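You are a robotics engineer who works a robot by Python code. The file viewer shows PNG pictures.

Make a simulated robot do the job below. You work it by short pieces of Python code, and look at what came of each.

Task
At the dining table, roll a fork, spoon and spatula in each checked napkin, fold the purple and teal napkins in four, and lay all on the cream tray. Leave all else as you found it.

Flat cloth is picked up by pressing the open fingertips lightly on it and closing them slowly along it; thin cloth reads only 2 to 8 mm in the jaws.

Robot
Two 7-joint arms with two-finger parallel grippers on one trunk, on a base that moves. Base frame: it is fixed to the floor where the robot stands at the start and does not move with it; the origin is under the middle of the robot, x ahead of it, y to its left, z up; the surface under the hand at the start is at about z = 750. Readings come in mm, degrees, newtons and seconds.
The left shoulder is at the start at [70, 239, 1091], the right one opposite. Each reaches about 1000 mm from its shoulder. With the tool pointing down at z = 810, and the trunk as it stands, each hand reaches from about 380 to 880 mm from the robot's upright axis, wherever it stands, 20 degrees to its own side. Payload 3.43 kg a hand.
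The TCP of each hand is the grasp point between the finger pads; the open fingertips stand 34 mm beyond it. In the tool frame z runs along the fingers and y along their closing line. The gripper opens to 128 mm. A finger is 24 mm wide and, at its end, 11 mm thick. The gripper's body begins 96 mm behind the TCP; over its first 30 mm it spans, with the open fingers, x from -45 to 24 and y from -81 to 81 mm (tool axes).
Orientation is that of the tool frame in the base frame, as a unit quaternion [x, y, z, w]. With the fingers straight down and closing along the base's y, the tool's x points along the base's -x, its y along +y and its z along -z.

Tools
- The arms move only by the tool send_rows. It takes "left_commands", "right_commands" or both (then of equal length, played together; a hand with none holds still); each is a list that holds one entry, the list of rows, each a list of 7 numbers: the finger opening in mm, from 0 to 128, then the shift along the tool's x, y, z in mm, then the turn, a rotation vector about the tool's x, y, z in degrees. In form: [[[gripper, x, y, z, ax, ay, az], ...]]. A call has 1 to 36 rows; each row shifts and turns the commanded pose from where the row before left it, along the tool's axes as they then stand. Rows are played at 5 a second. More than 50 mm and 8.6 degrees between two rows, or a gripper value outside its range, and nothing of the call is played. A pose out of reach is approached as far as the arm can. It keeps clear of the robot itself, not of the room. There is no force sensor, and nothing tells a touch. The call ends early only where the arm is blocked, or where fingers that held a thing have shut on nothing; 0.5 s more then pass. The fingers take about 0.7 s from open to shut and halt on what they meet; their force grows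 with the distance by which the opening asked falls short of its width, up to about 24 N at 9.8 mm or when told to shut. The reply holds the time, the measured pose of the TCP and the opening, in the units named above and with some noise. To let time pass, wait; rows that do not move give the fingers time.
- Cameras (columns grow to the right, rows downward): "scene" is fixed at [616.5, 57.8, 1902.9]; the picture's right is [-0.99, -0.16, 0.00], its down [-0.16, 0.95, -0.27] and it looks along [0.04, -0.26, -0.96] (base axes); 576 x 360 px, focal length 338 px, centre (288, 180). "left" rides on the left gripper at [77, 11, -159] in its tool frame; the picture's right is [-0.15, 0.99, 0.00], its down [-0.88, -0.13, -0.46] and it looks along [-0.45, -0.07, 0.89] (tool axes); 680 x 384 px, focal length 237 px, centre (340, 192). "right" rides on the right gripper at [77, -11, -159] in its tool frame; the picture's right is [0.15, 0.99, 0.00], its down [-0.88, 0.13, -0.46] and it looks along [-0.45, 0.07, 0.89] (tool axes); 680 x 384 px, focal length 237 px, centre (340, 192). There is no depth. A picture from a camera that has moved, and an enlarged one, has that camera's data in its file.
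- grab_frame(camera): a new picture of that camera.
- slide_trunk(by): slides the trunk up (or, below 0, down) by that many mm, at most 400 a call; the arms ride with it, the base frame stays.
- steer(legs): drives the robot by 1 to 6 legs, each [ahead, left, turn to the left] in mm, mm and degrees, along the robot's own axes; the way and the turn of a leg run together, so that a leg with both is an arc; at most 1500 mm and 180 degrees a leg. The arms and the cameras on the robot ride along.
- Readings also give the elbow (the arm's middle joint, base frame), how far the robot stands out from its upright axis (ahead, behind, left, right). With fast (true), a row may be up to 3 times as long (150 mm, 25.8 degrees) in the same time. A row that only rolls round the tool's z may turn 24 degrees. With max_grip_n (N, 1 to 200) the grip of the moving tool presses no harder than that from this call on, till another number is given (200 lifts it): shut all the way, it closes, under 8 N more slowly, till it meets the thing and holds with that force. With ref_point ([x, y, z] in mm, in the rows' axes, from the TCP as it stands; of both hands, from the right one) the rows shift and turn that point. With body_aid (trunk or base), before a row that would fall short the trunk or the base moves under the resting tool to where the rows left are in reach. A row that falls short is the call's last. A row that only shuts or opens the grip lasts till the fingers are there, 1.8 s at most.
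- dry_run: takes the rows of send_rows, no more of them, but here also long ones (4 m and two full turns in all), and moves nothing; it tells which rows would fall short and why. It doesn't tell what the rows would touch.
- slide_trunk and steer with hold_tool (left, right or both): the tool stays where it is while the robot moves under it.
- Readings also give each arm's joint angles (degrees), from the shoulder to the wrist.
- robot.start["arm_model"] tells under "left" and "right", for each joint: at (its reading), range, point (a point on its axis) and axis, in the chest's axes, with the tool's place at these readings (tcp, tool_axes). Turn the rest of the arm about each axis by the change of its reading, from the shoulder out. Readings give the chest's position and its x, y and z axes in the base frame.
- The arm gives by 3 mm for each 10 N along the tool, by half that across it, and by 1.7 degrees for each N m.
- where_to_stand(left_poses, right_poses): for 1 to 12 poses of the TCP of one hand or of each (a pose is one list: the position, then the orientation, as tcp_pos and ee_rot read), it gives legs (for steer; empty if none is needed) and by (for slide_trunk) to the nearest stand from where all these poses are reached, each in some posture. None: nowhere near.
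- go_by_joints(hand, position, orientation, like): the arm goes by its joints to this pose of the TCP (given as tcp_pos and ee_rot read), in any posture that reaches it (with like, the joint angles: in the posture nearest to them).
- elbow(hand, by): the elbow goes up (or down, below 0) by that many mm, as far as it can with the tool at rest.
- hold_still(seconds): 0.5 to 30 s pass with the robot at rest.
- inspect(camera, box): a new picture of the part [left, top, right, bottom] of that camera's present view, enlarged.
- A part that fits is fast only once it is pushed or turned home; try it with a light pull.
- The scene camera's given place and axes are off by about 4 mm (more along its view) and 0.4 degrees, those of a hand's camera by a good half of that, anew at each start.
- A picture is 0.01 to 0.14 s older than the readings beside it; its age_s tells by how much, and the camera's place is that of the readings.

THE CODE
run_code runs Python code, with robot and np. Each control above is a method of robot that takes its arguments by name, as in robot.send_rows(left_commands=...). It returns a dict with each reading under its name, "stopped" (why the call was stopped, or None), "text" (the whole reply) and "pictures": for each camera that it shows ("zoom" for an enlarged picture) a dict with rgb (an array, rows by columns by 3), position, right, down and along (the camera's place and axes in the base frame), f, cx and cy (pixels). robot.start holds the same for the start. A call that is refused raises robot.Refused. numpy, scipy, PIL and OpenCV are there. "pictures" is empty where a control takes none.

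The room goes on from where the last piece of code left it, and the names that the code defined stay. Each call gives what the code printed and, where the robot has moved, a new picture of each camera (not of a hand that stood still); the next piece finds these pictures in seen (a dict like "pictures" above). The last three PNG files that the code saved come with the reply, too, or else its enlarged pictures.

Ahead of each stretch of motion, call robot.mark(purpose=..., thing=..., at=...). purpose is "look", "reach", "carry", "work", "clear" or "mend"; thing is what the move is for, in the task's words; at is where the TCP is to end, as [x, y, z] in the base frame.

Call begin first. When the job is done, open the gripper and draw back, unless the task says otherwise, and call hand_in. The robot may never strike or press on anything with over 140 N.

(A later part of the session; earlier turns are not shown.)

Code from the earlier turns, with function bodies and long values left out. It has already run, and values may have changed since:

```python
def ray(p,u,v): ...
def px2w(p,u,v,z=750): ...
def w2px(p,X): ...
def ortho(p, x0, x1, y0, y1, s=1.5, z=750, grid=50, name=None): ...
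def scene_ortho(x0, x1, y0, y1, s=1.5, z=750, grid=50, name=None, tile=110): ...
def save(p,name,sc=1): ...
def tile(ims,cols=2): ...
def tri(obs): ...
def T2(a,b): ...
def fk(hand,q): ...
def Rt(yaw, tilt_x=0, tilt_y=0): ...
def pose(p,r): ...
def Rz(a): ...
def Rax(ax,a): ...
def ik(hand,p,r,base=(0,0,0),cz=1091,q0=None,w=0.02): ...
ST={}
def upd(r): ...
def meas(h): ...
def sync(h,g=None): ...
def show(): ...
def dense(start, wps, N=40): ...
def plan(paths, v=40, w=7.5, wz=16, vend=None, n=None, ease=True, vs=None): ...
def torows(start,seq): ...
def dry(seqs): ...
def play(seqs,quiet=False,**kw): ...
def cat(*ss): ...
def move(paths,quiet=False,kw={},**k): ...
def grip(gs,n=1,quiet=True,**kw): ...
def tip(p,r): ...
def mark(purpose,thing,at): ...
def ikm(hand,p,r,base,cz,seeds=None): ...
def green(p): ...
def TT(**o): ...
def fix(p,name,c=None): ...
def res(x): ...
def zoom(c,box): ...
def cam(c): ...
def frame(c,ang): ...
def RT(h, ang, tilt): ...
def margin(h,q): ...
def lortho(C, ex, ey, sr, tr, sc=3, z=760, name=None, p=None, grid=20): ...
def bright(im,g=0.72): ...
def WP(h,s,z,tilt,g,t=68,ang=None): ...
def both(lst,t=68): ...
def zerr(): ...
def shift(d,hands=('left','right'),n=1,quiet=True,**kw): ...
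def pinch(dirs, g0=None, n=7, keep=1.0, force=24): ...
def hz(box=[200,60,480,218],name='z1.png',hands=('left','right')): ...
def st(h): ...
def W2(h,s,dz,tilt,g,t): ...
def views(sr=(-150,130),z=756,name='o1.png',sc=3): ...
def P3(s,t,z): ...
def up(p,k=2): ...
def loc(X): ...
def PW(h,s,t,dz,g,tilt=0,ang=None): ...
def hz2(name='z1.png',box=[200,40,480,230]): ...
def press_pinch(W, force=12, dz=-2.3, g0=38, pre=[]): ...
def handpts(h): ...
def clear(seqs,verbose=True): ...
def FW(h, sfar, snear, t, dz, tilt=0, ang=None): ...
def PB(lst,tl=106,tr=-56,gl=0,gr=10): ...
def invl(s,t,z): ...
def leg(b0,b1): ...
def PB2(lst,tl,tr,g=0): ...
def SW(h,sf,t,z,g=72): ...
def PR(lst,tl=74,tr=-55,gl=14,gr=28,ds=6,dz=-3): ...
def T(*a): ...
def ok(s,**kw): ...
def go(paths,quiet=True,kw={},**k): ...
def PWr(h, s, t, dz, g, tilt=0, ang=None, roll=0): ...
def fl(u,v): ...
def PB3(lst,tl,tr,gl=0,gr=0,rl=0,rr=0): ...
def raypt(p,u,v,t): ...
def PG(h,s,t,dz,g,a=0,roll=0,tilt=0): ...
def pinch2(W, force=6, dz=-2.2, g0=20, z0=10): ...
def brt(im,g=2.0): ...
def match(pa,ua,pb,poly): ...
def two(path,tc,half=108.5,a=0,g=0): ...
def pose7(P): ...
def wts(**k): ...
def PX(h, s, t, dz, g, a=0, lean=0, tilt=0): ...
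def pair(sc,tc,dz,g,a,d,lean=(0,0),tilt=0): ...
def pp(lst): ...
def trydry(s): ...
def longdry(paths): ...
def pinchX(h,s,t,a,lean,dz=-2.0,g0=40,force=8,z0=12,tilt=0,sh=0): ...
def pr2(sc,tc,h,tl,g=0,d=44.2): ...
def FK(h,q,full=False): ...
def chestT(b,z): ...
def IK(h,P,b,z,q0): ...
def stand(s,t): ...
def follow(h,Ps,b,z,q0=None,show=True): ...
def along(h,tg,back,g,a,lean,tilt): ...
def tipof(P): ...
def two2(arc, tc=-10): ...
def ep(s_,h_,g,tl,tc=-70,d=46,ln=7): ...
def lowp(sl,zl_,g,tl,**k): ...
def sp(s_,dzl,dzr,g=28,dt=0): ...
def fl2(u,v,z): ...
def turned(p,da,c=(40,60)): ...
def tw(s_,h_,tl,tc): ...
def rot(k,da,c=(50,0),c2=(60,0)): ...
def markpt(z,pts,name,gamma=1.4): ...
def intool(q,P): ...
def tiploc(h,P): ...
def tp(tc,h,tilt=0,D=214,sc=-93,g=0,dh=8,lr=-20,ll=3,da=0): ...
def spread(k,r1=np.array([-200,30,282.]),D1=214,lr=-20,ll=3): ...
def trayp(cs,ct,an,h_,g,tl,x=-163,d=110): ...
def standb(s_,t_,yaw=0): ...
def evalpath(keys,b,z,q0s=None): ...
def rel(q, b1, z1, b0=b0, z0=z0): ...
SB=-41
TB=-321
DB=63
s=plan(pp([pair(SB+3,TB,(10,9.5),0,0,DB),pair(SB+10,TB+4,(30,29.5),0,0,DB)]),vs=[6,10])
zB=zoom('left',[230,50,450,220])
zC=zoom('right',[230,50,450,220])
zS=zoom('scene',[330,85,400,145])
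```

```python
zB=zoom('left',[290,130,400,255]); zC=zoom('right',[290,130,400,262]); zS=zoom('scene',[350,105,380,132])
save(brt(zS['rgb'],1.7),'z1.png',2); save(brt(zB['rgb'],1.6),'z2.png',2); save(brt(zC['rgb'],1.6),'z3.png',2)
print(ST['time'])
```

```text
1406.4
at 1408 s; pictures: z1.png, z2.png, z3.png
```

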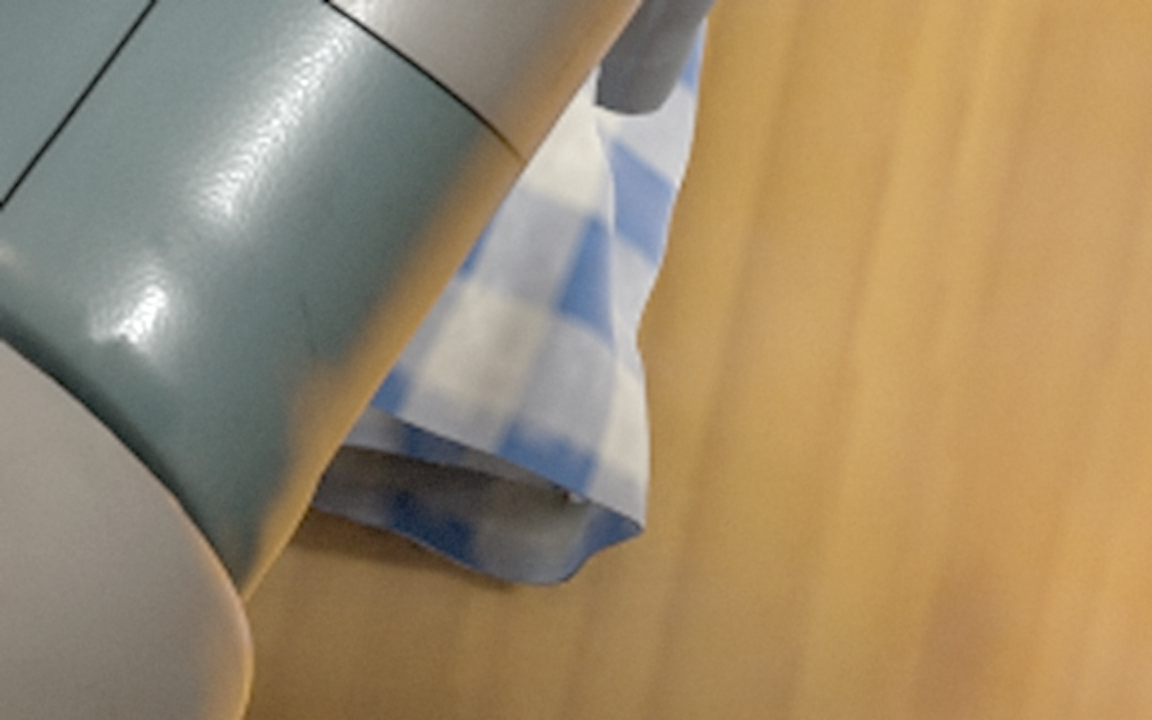

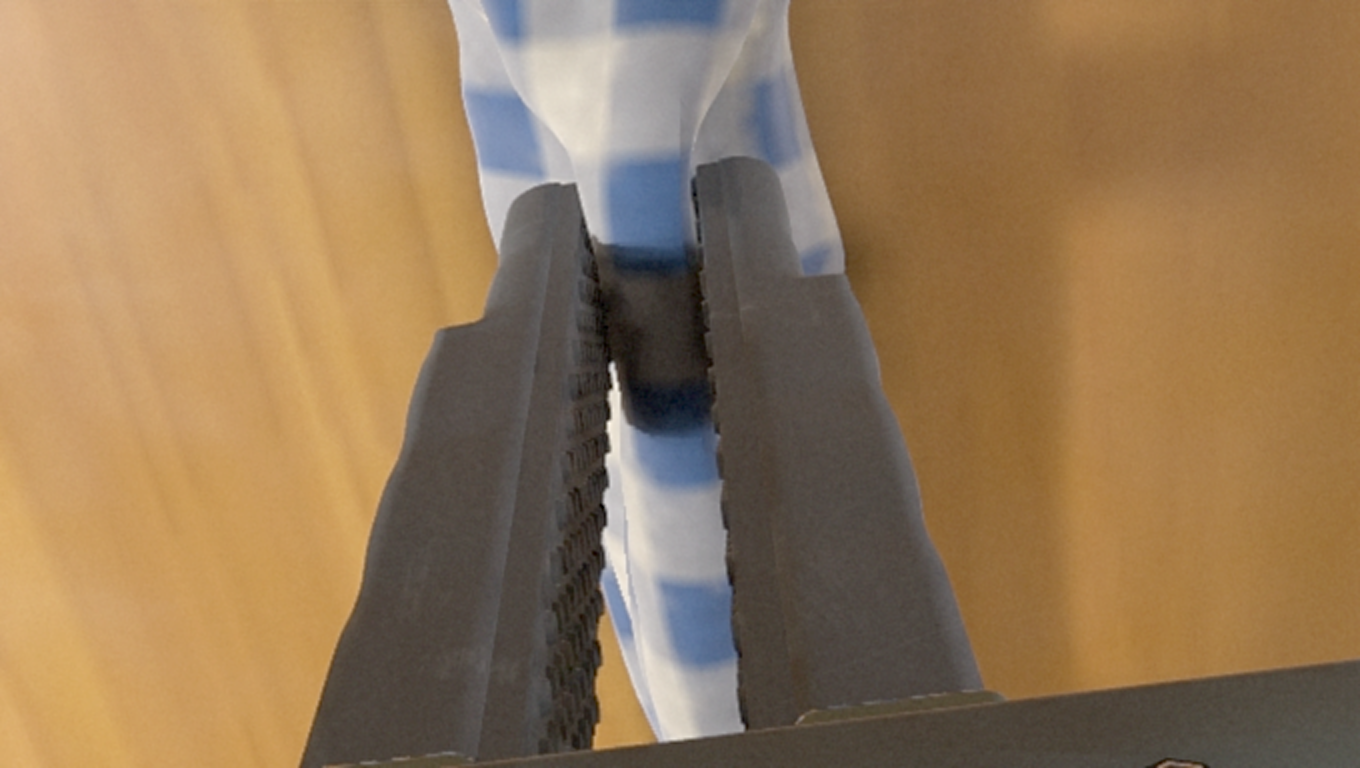

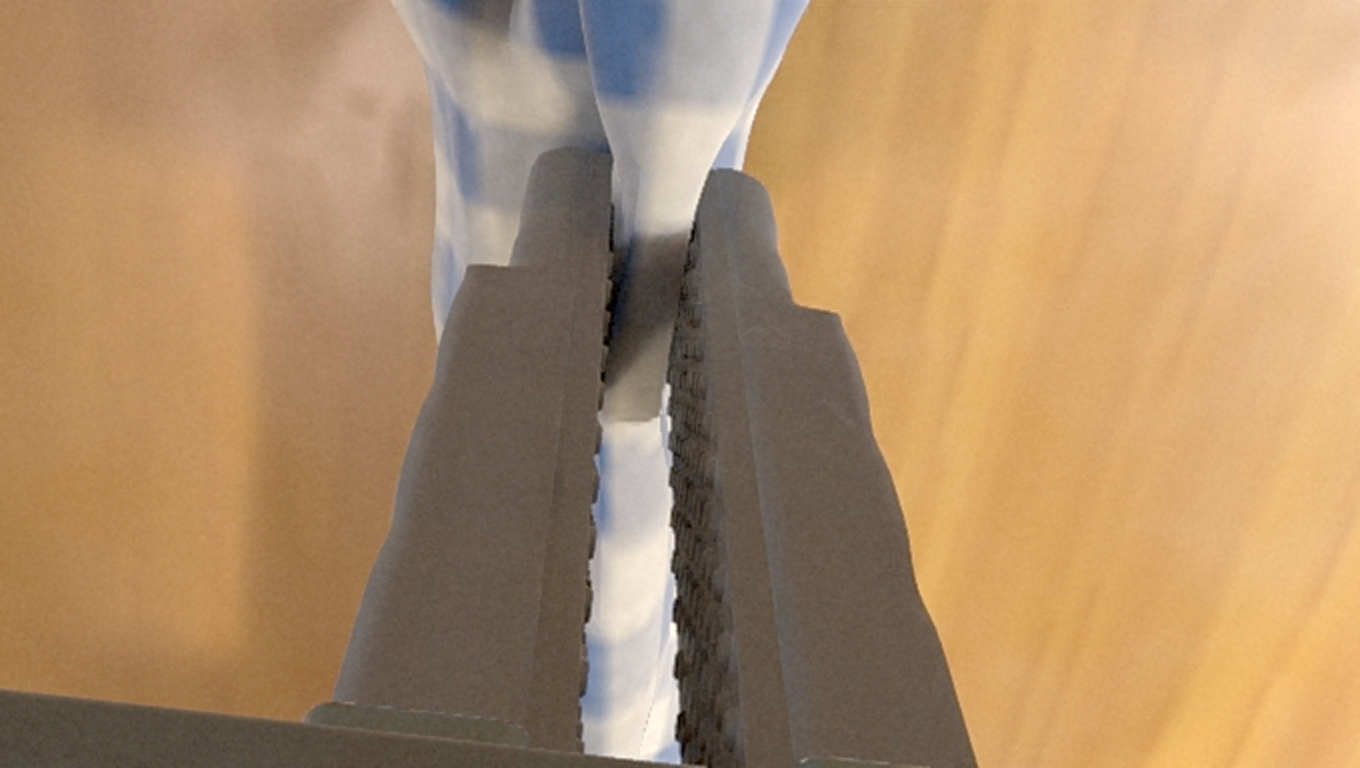

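```python
r=robot.grab_frame(camera='left'); print({k:v for k,v in r.items() if k not in('pictures',)})
r=robot.dry_run(left_commands=[[[0,0,0,0,0,0,0]]]); print({k:v for k,v in r.items() if k not in('pictures',)})
zB=zoom('left',[270,60,400,150]); save(brt(zB['rgb'],1.6),'z2.png',2)
zC=zoom('right',[270,45,400,135]); save(brt(zC['rgb'],1.6),'z3.png',2)
```

```text
{'stopped': None, 'text': 'taken', 'taken': ''}
{'stopped': None, 'text': 'every row is in reach', 'every row is in reach': ''}
at 1408 s; pictures: scene, right, z2.png, z3.png
```

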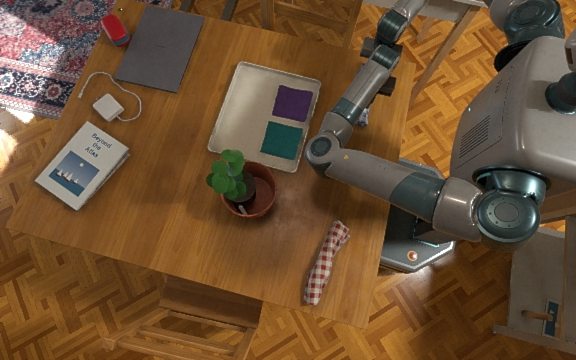

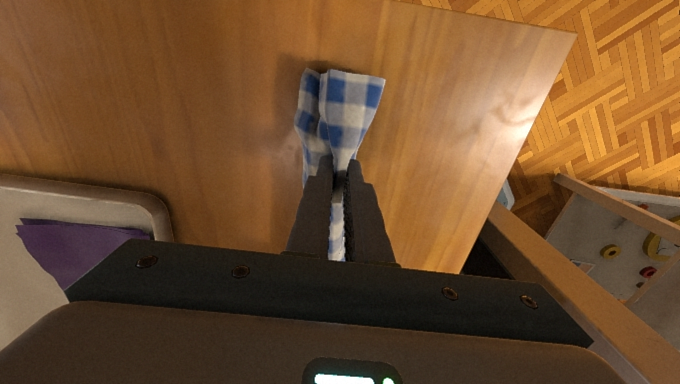

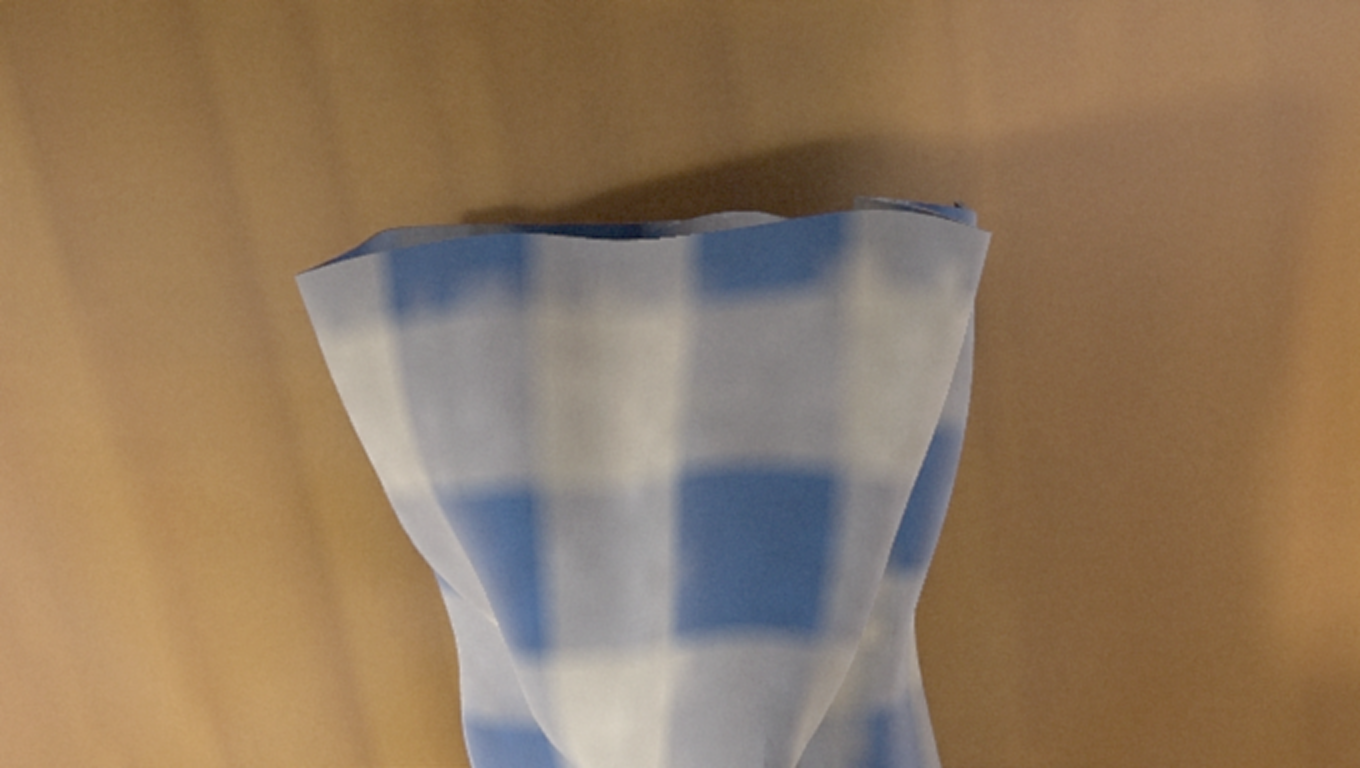

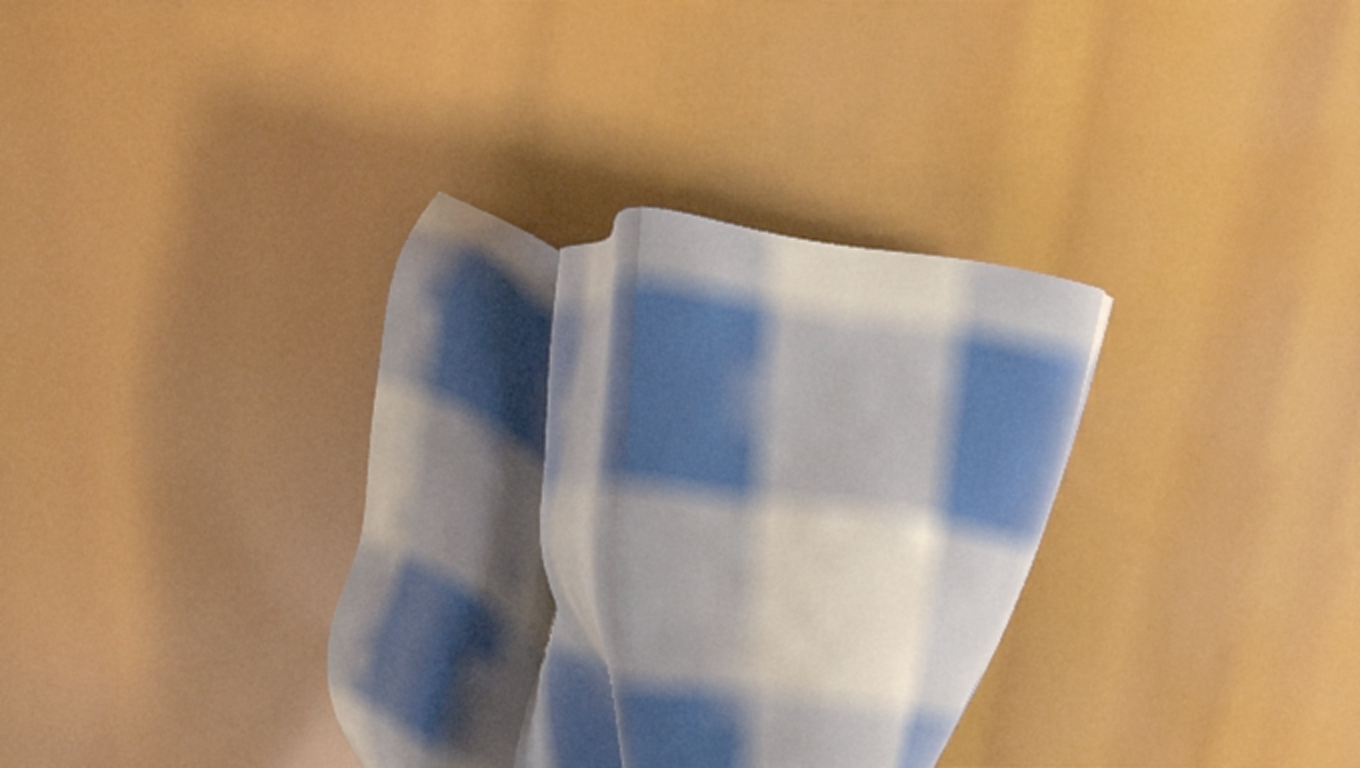

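```python
r=robot.hold_still(seconds=1.0); upd(r); print(ST['left_opening'],ST['right_opening'],zerr())
zB=zoom('left',[260,60,420,255]); zC=zoom('right',[260,50,420,262]); zS=zoom('scene',[345,100,385,135])
save(brt(zS['rgb'],1.7),'z1.png',2); save(brt(zB['rgb'],1.5),'z2.png',2); save(brt(zC['rgb'],1.5),'z3.png',2)
```

```text
13.9 9.6 {'left': (np.float64(780.1), np.float64(-1.4)), 'right': (np.float64(777.3), np.float64(-0.4))}
at 1409 s; pictures: scene, z1.png, z2.png, z3.png
```

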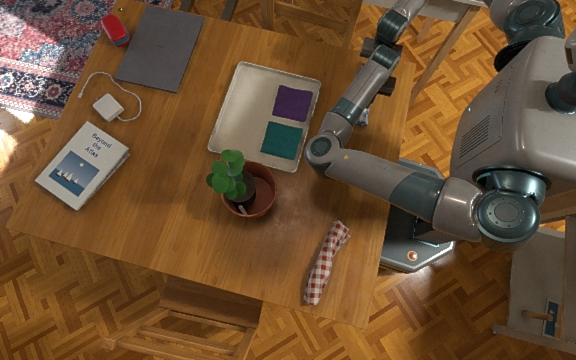

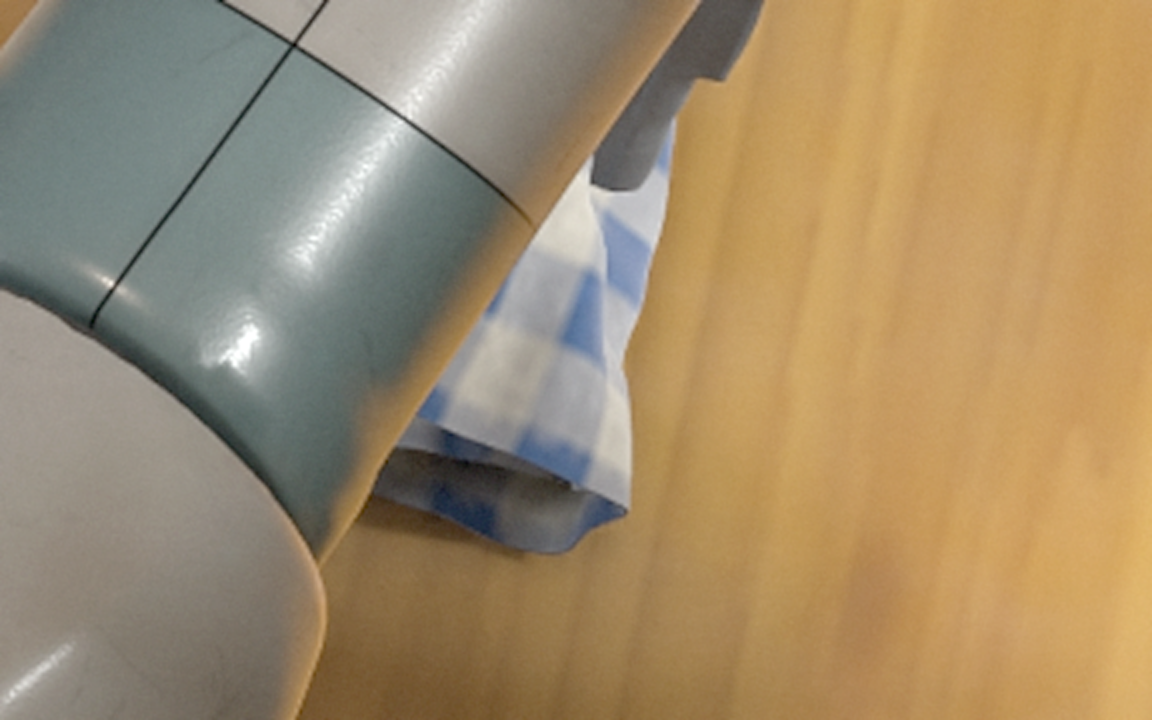

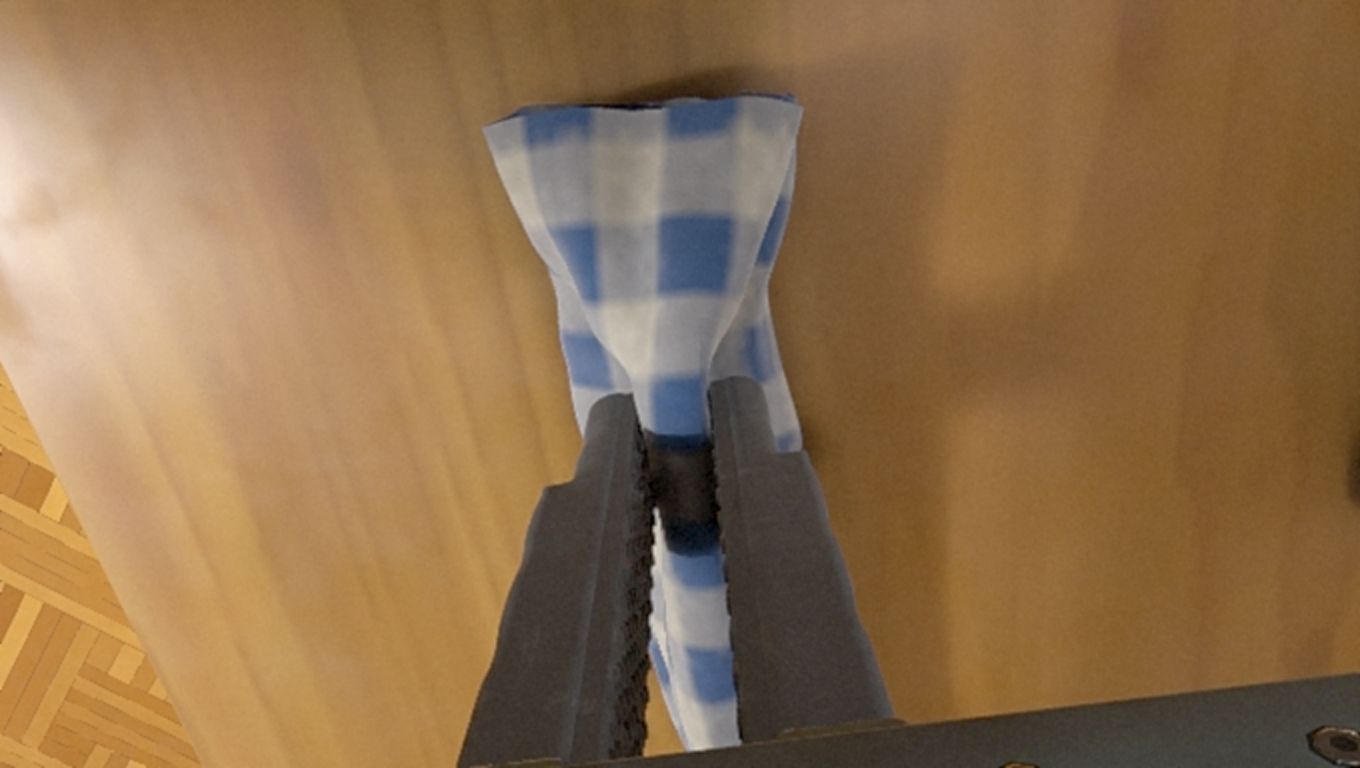

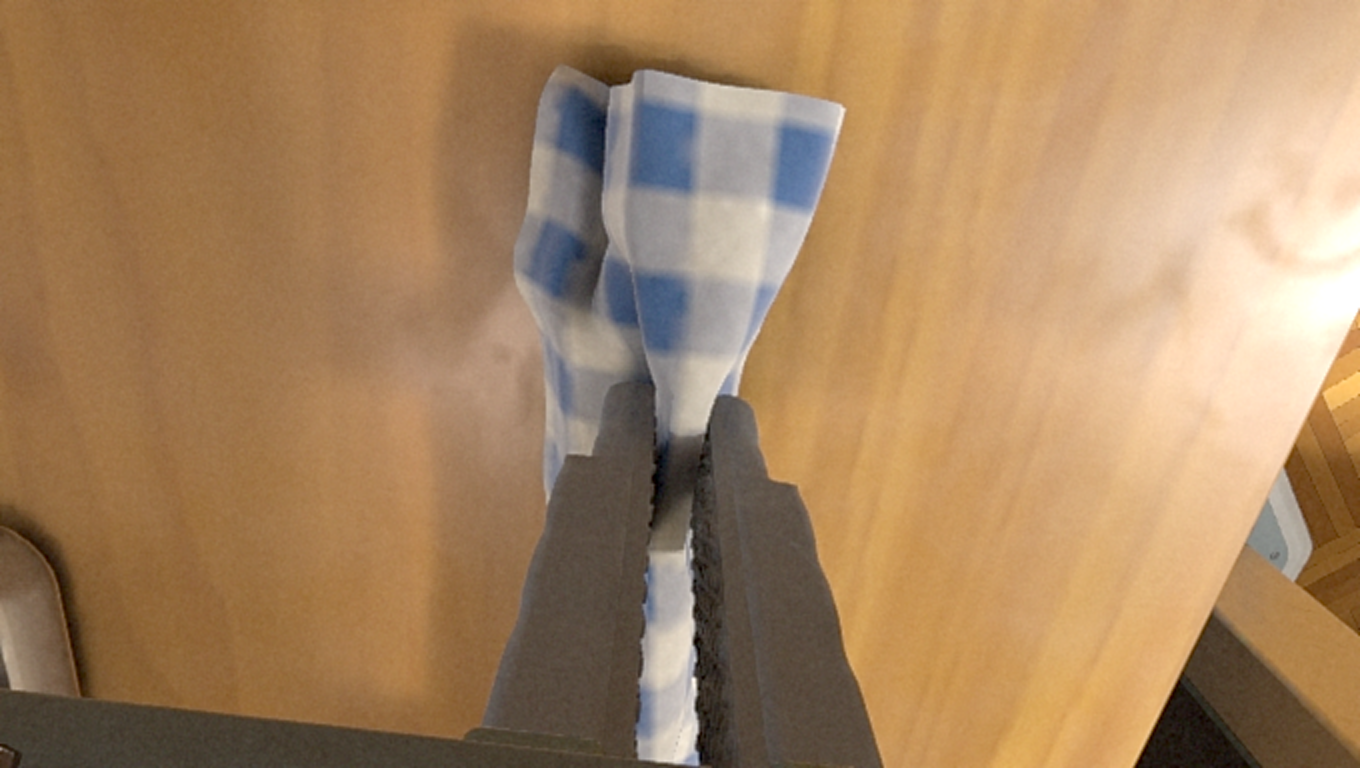

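```python
def rp(s_,t_,h_,g=0,tl=0,a=0,d=None): return pair(s_,t_,h_,g,a,d or DB,(0,0),tl)
way=[rp(10,-288,48),rp(70,-245,76,0,1),rp(165,-180,82,0,4),rp(270,-136,74,0,7),rp(345,-125,58,0,9)]
s=plan(pp(way),vs=[16,20,24,24,18]); print(len(s['left'])); ok(s); c=clear(s); assert c['left']['pot']>20 and c['left']['leaves']>15
s_test=cat(s,plan(pp([rp(418,-125,6,0,11)]),v=30)); print(trydry(s_test) if len(s_test['left'])<=36 else 'long')
mark('carry','blue checked napkin',PX('left',416,-62,8,0)[0])
play(s,quiet=True); print(ST['left_opening'],ST['right_opening'],zerr())
zB=zoom('left',[240,40,440,255]); zC=zoom('right',[240,40,440,262]); zS=zoom('scene',[215,70,315,160])
save(brt(zS['rgb'],1.5),'z1.png',2); save(brt(zB['rgb'],1.3),'z2.png',2); save(brt(zC['rgb'],1.3),'z3.png',2)
```

```text
22
{'left': {'pot': 120, 'leaves': 60, 'body_z': 165}, 'right': {'pot': 237, 'leaves': 238, 'body_z': 161}}
long
12.5 7.9 {'left': (np.float64(807.8), np.float64(-1.3)), 'right': (np.float64(805.1), np.float64(-0.7))}
at 1418 s; pictures: scene, right, left, z1.png, z2.png, z3.png
```

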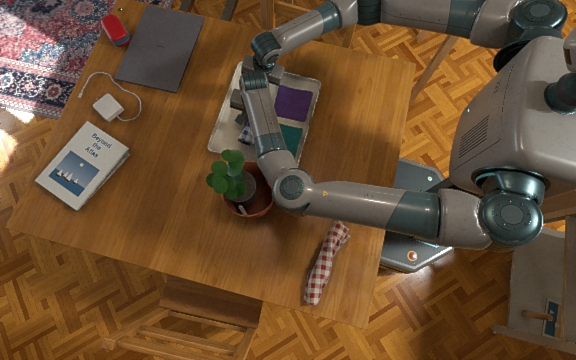

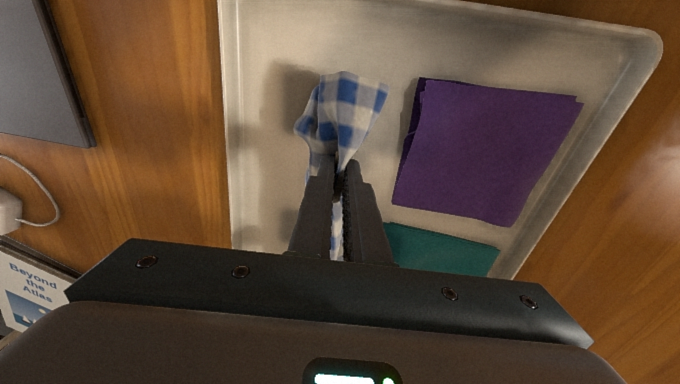

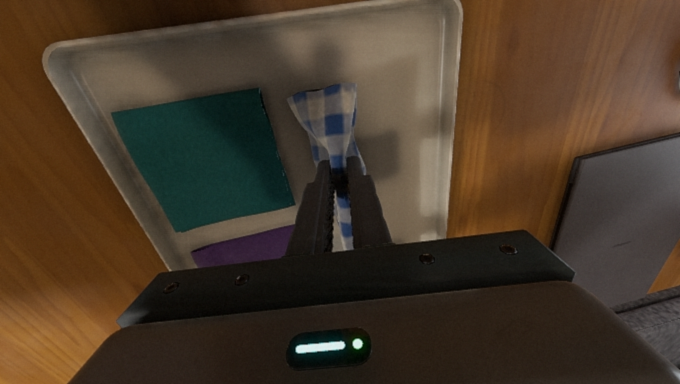

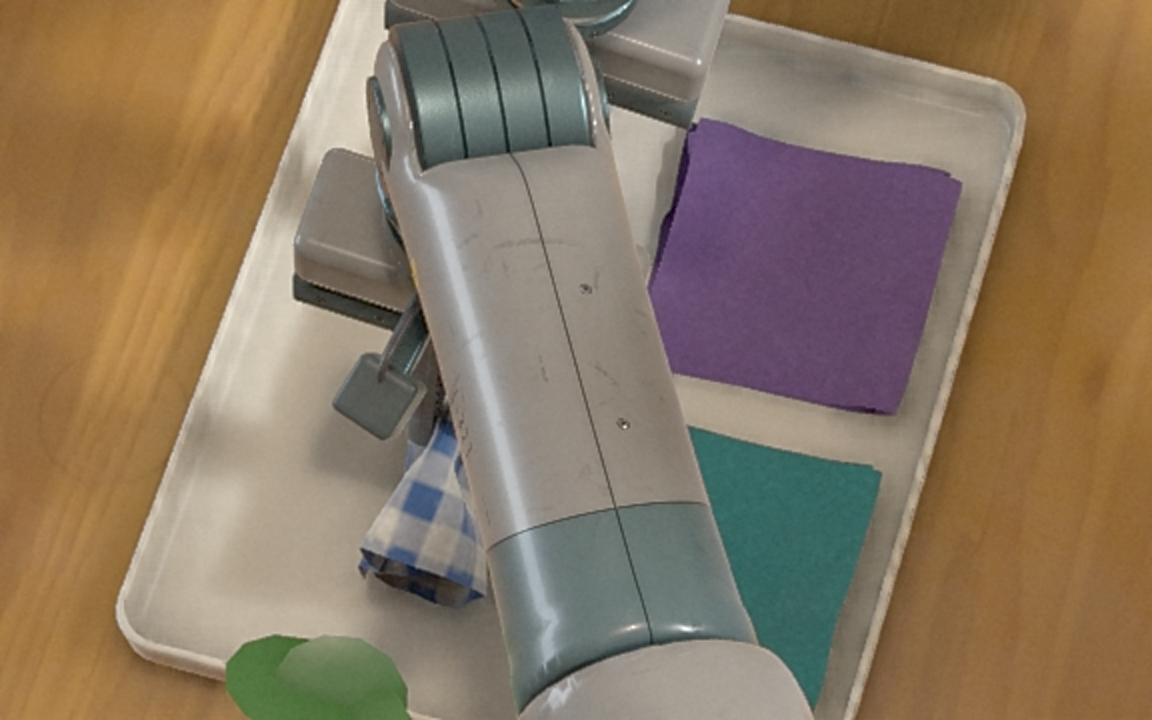

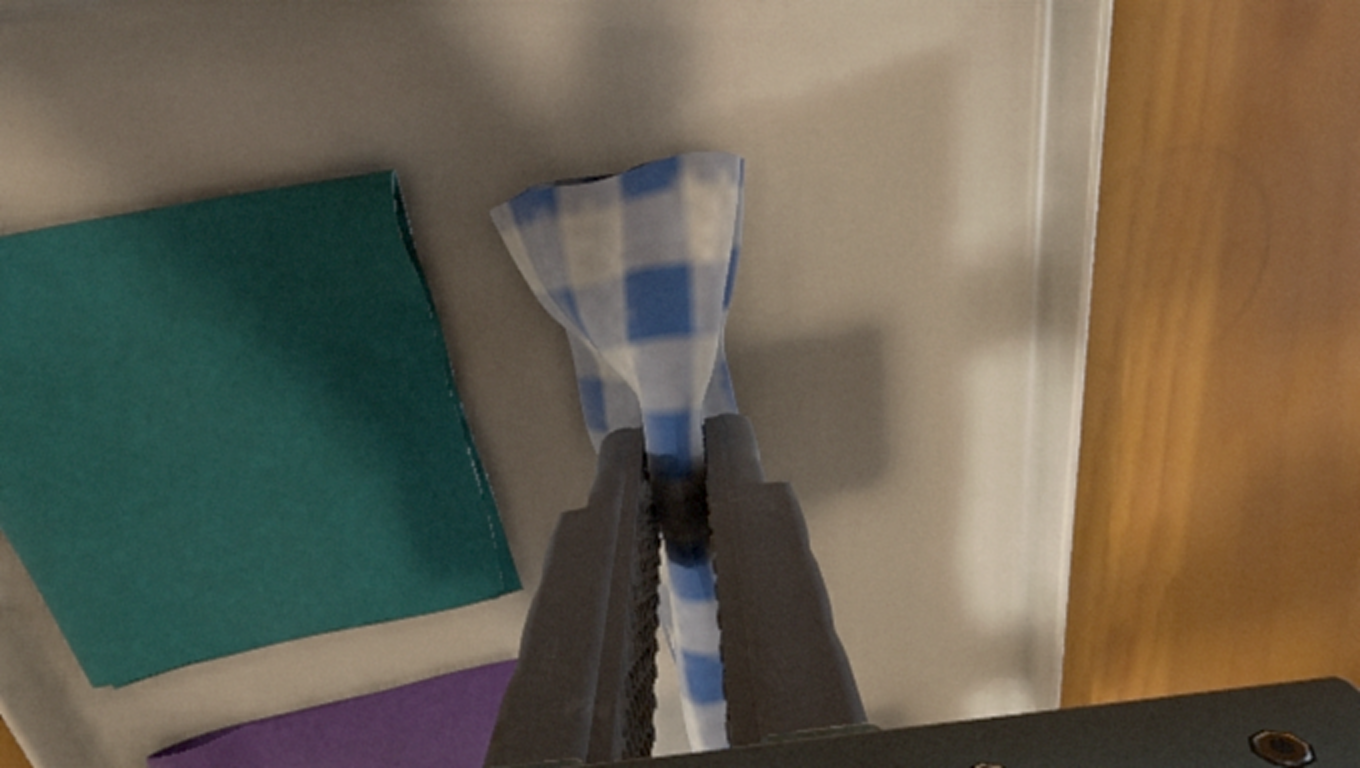

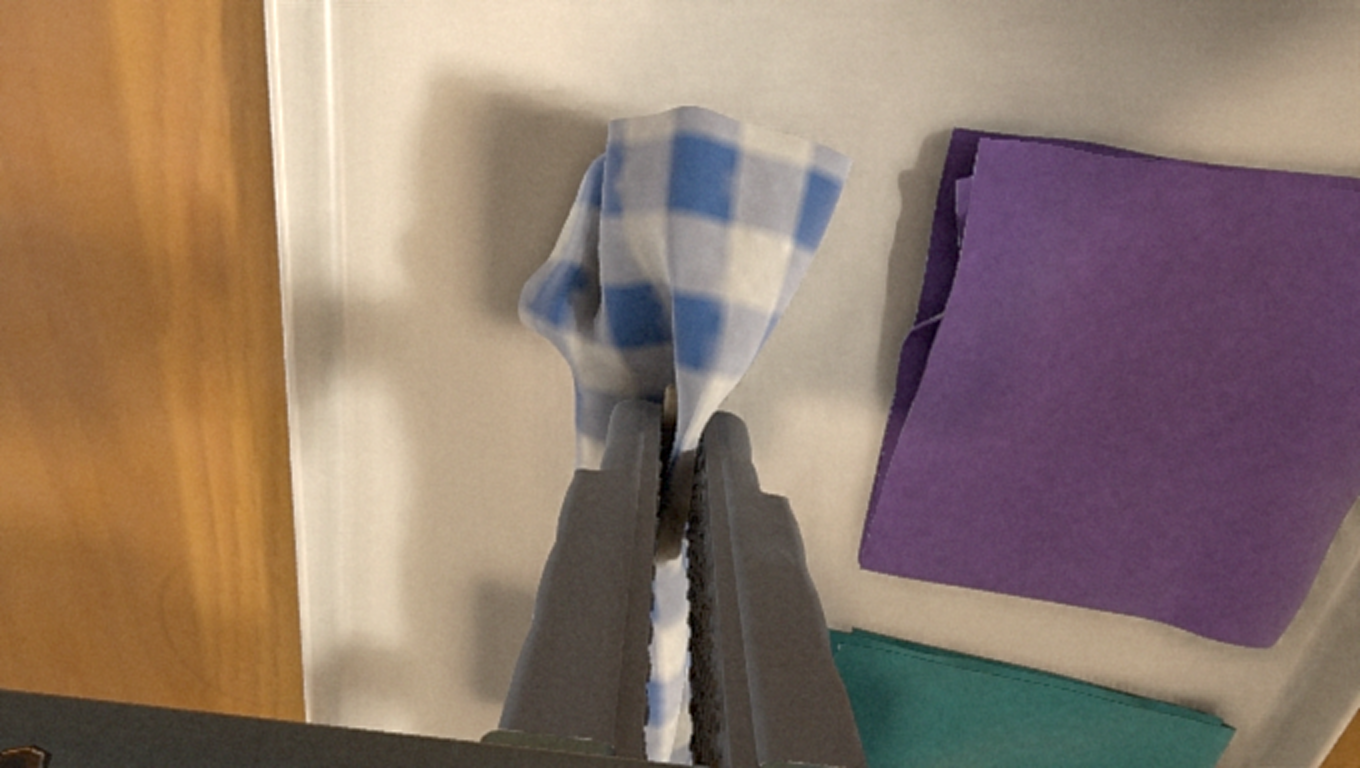

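```python
zC=zoom('right',[305,125,370,200]); save(brt(zC['rgb'],1.9),'z3.png',2)
zC2=zoom('right',[280,60,400,170]); save(brt(zC2['rgb'],1.4),'z2.png',2)
zS=zoom('scene',[235,120,265,150]); save(brt(zS['rgb'],1.7),'z1.png',2)
```

```text
at 1420 s; pictures: z3.png, z2.png, z1.png
```

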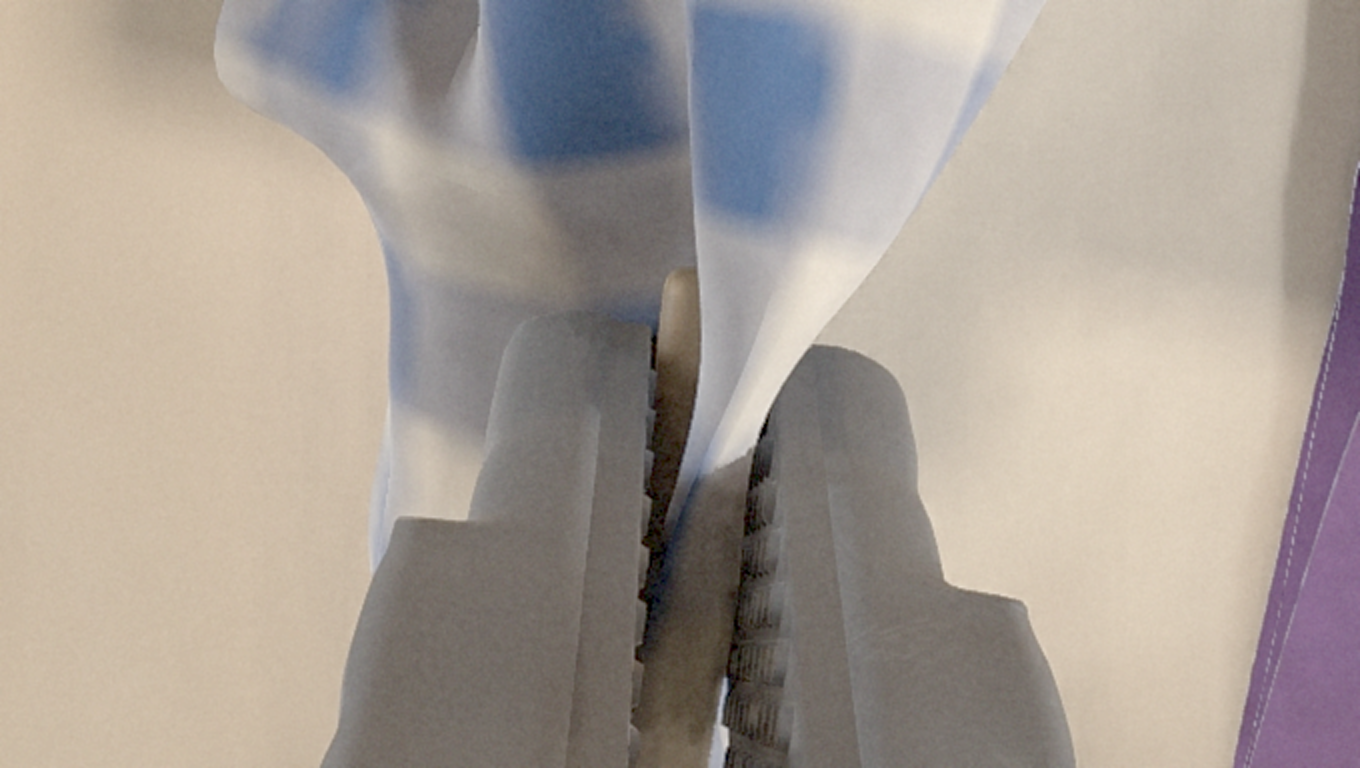

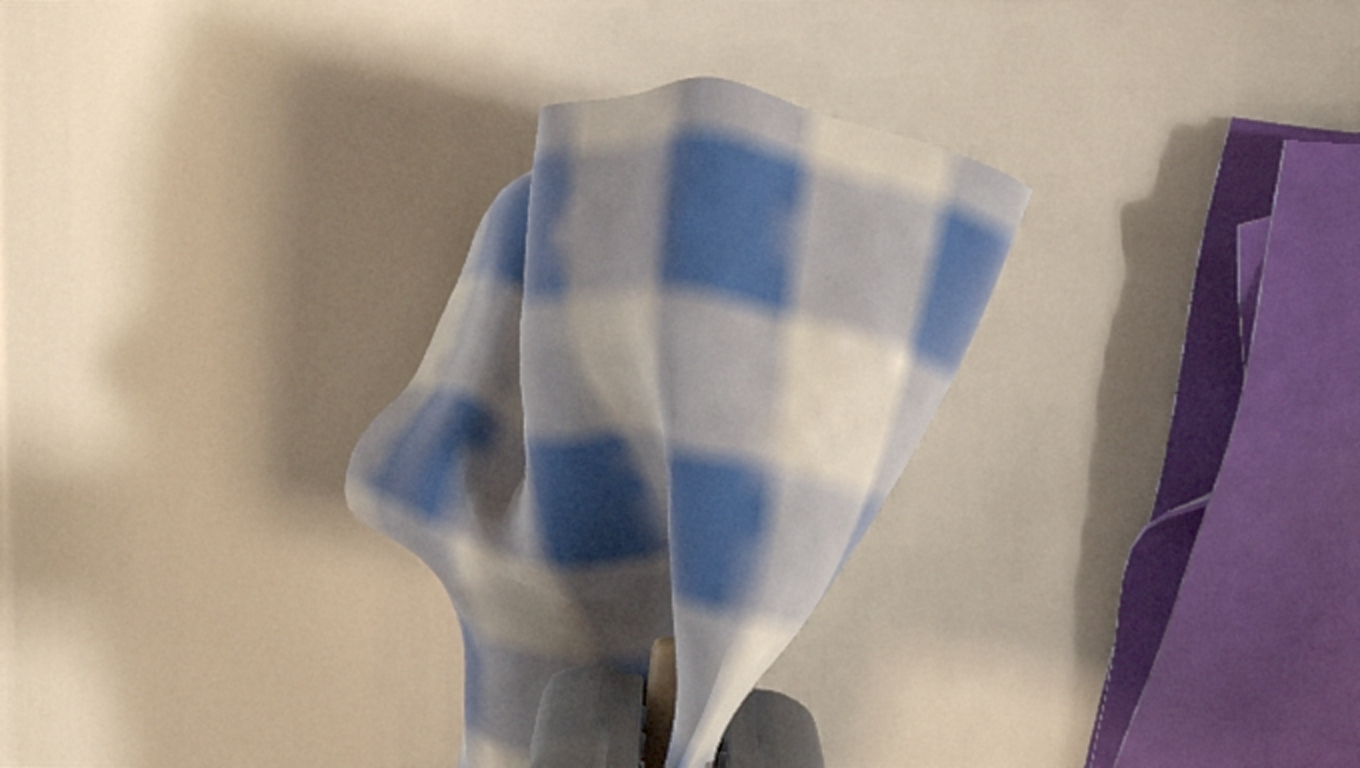

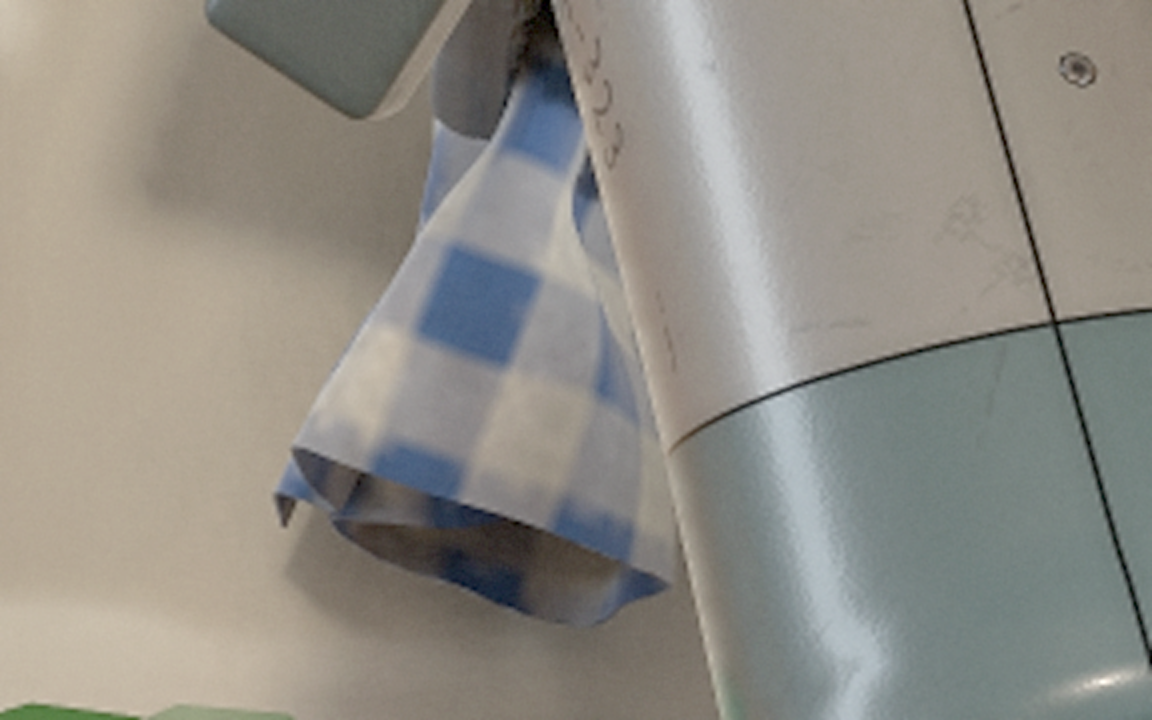

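```python
way=[rp(368,-125,43,0,9),rp(392,-125,31,0,9)]
s=plan(pp(way),vs=[12,9]); ok(s)
print(trydry(cat(s,plan(pp([rp(422,-125,20,38,10)]),v=20))))
mark('carry','blue checked napkin',s['left'][-1][0])
play(s,quiet=True); print(ST['left_opening'],ST['right_opening'],zerr())
zB=zoom('left',[260,50,420,220]); zC=zoom('right',[260,50,420,220]); zS=zoom('scene',[215,110,265,155])
save(brt(zS['rgb'],1.5),'z1.png',2); save(brt(zB['rgb'],1.3),'z2.png',2); save(brt(zC['rgb'],1.3),'z3.png',2)
```

```text
every row is in reach
15.8 8.2 {'left': (np.float64(781.0), np.float64(-1.1)), 'right': (np.float64(778.6), np.float64(-0.2))}
at 1423 s; pictures: scene, right, left, z1.png, z2.png, z3.png
```

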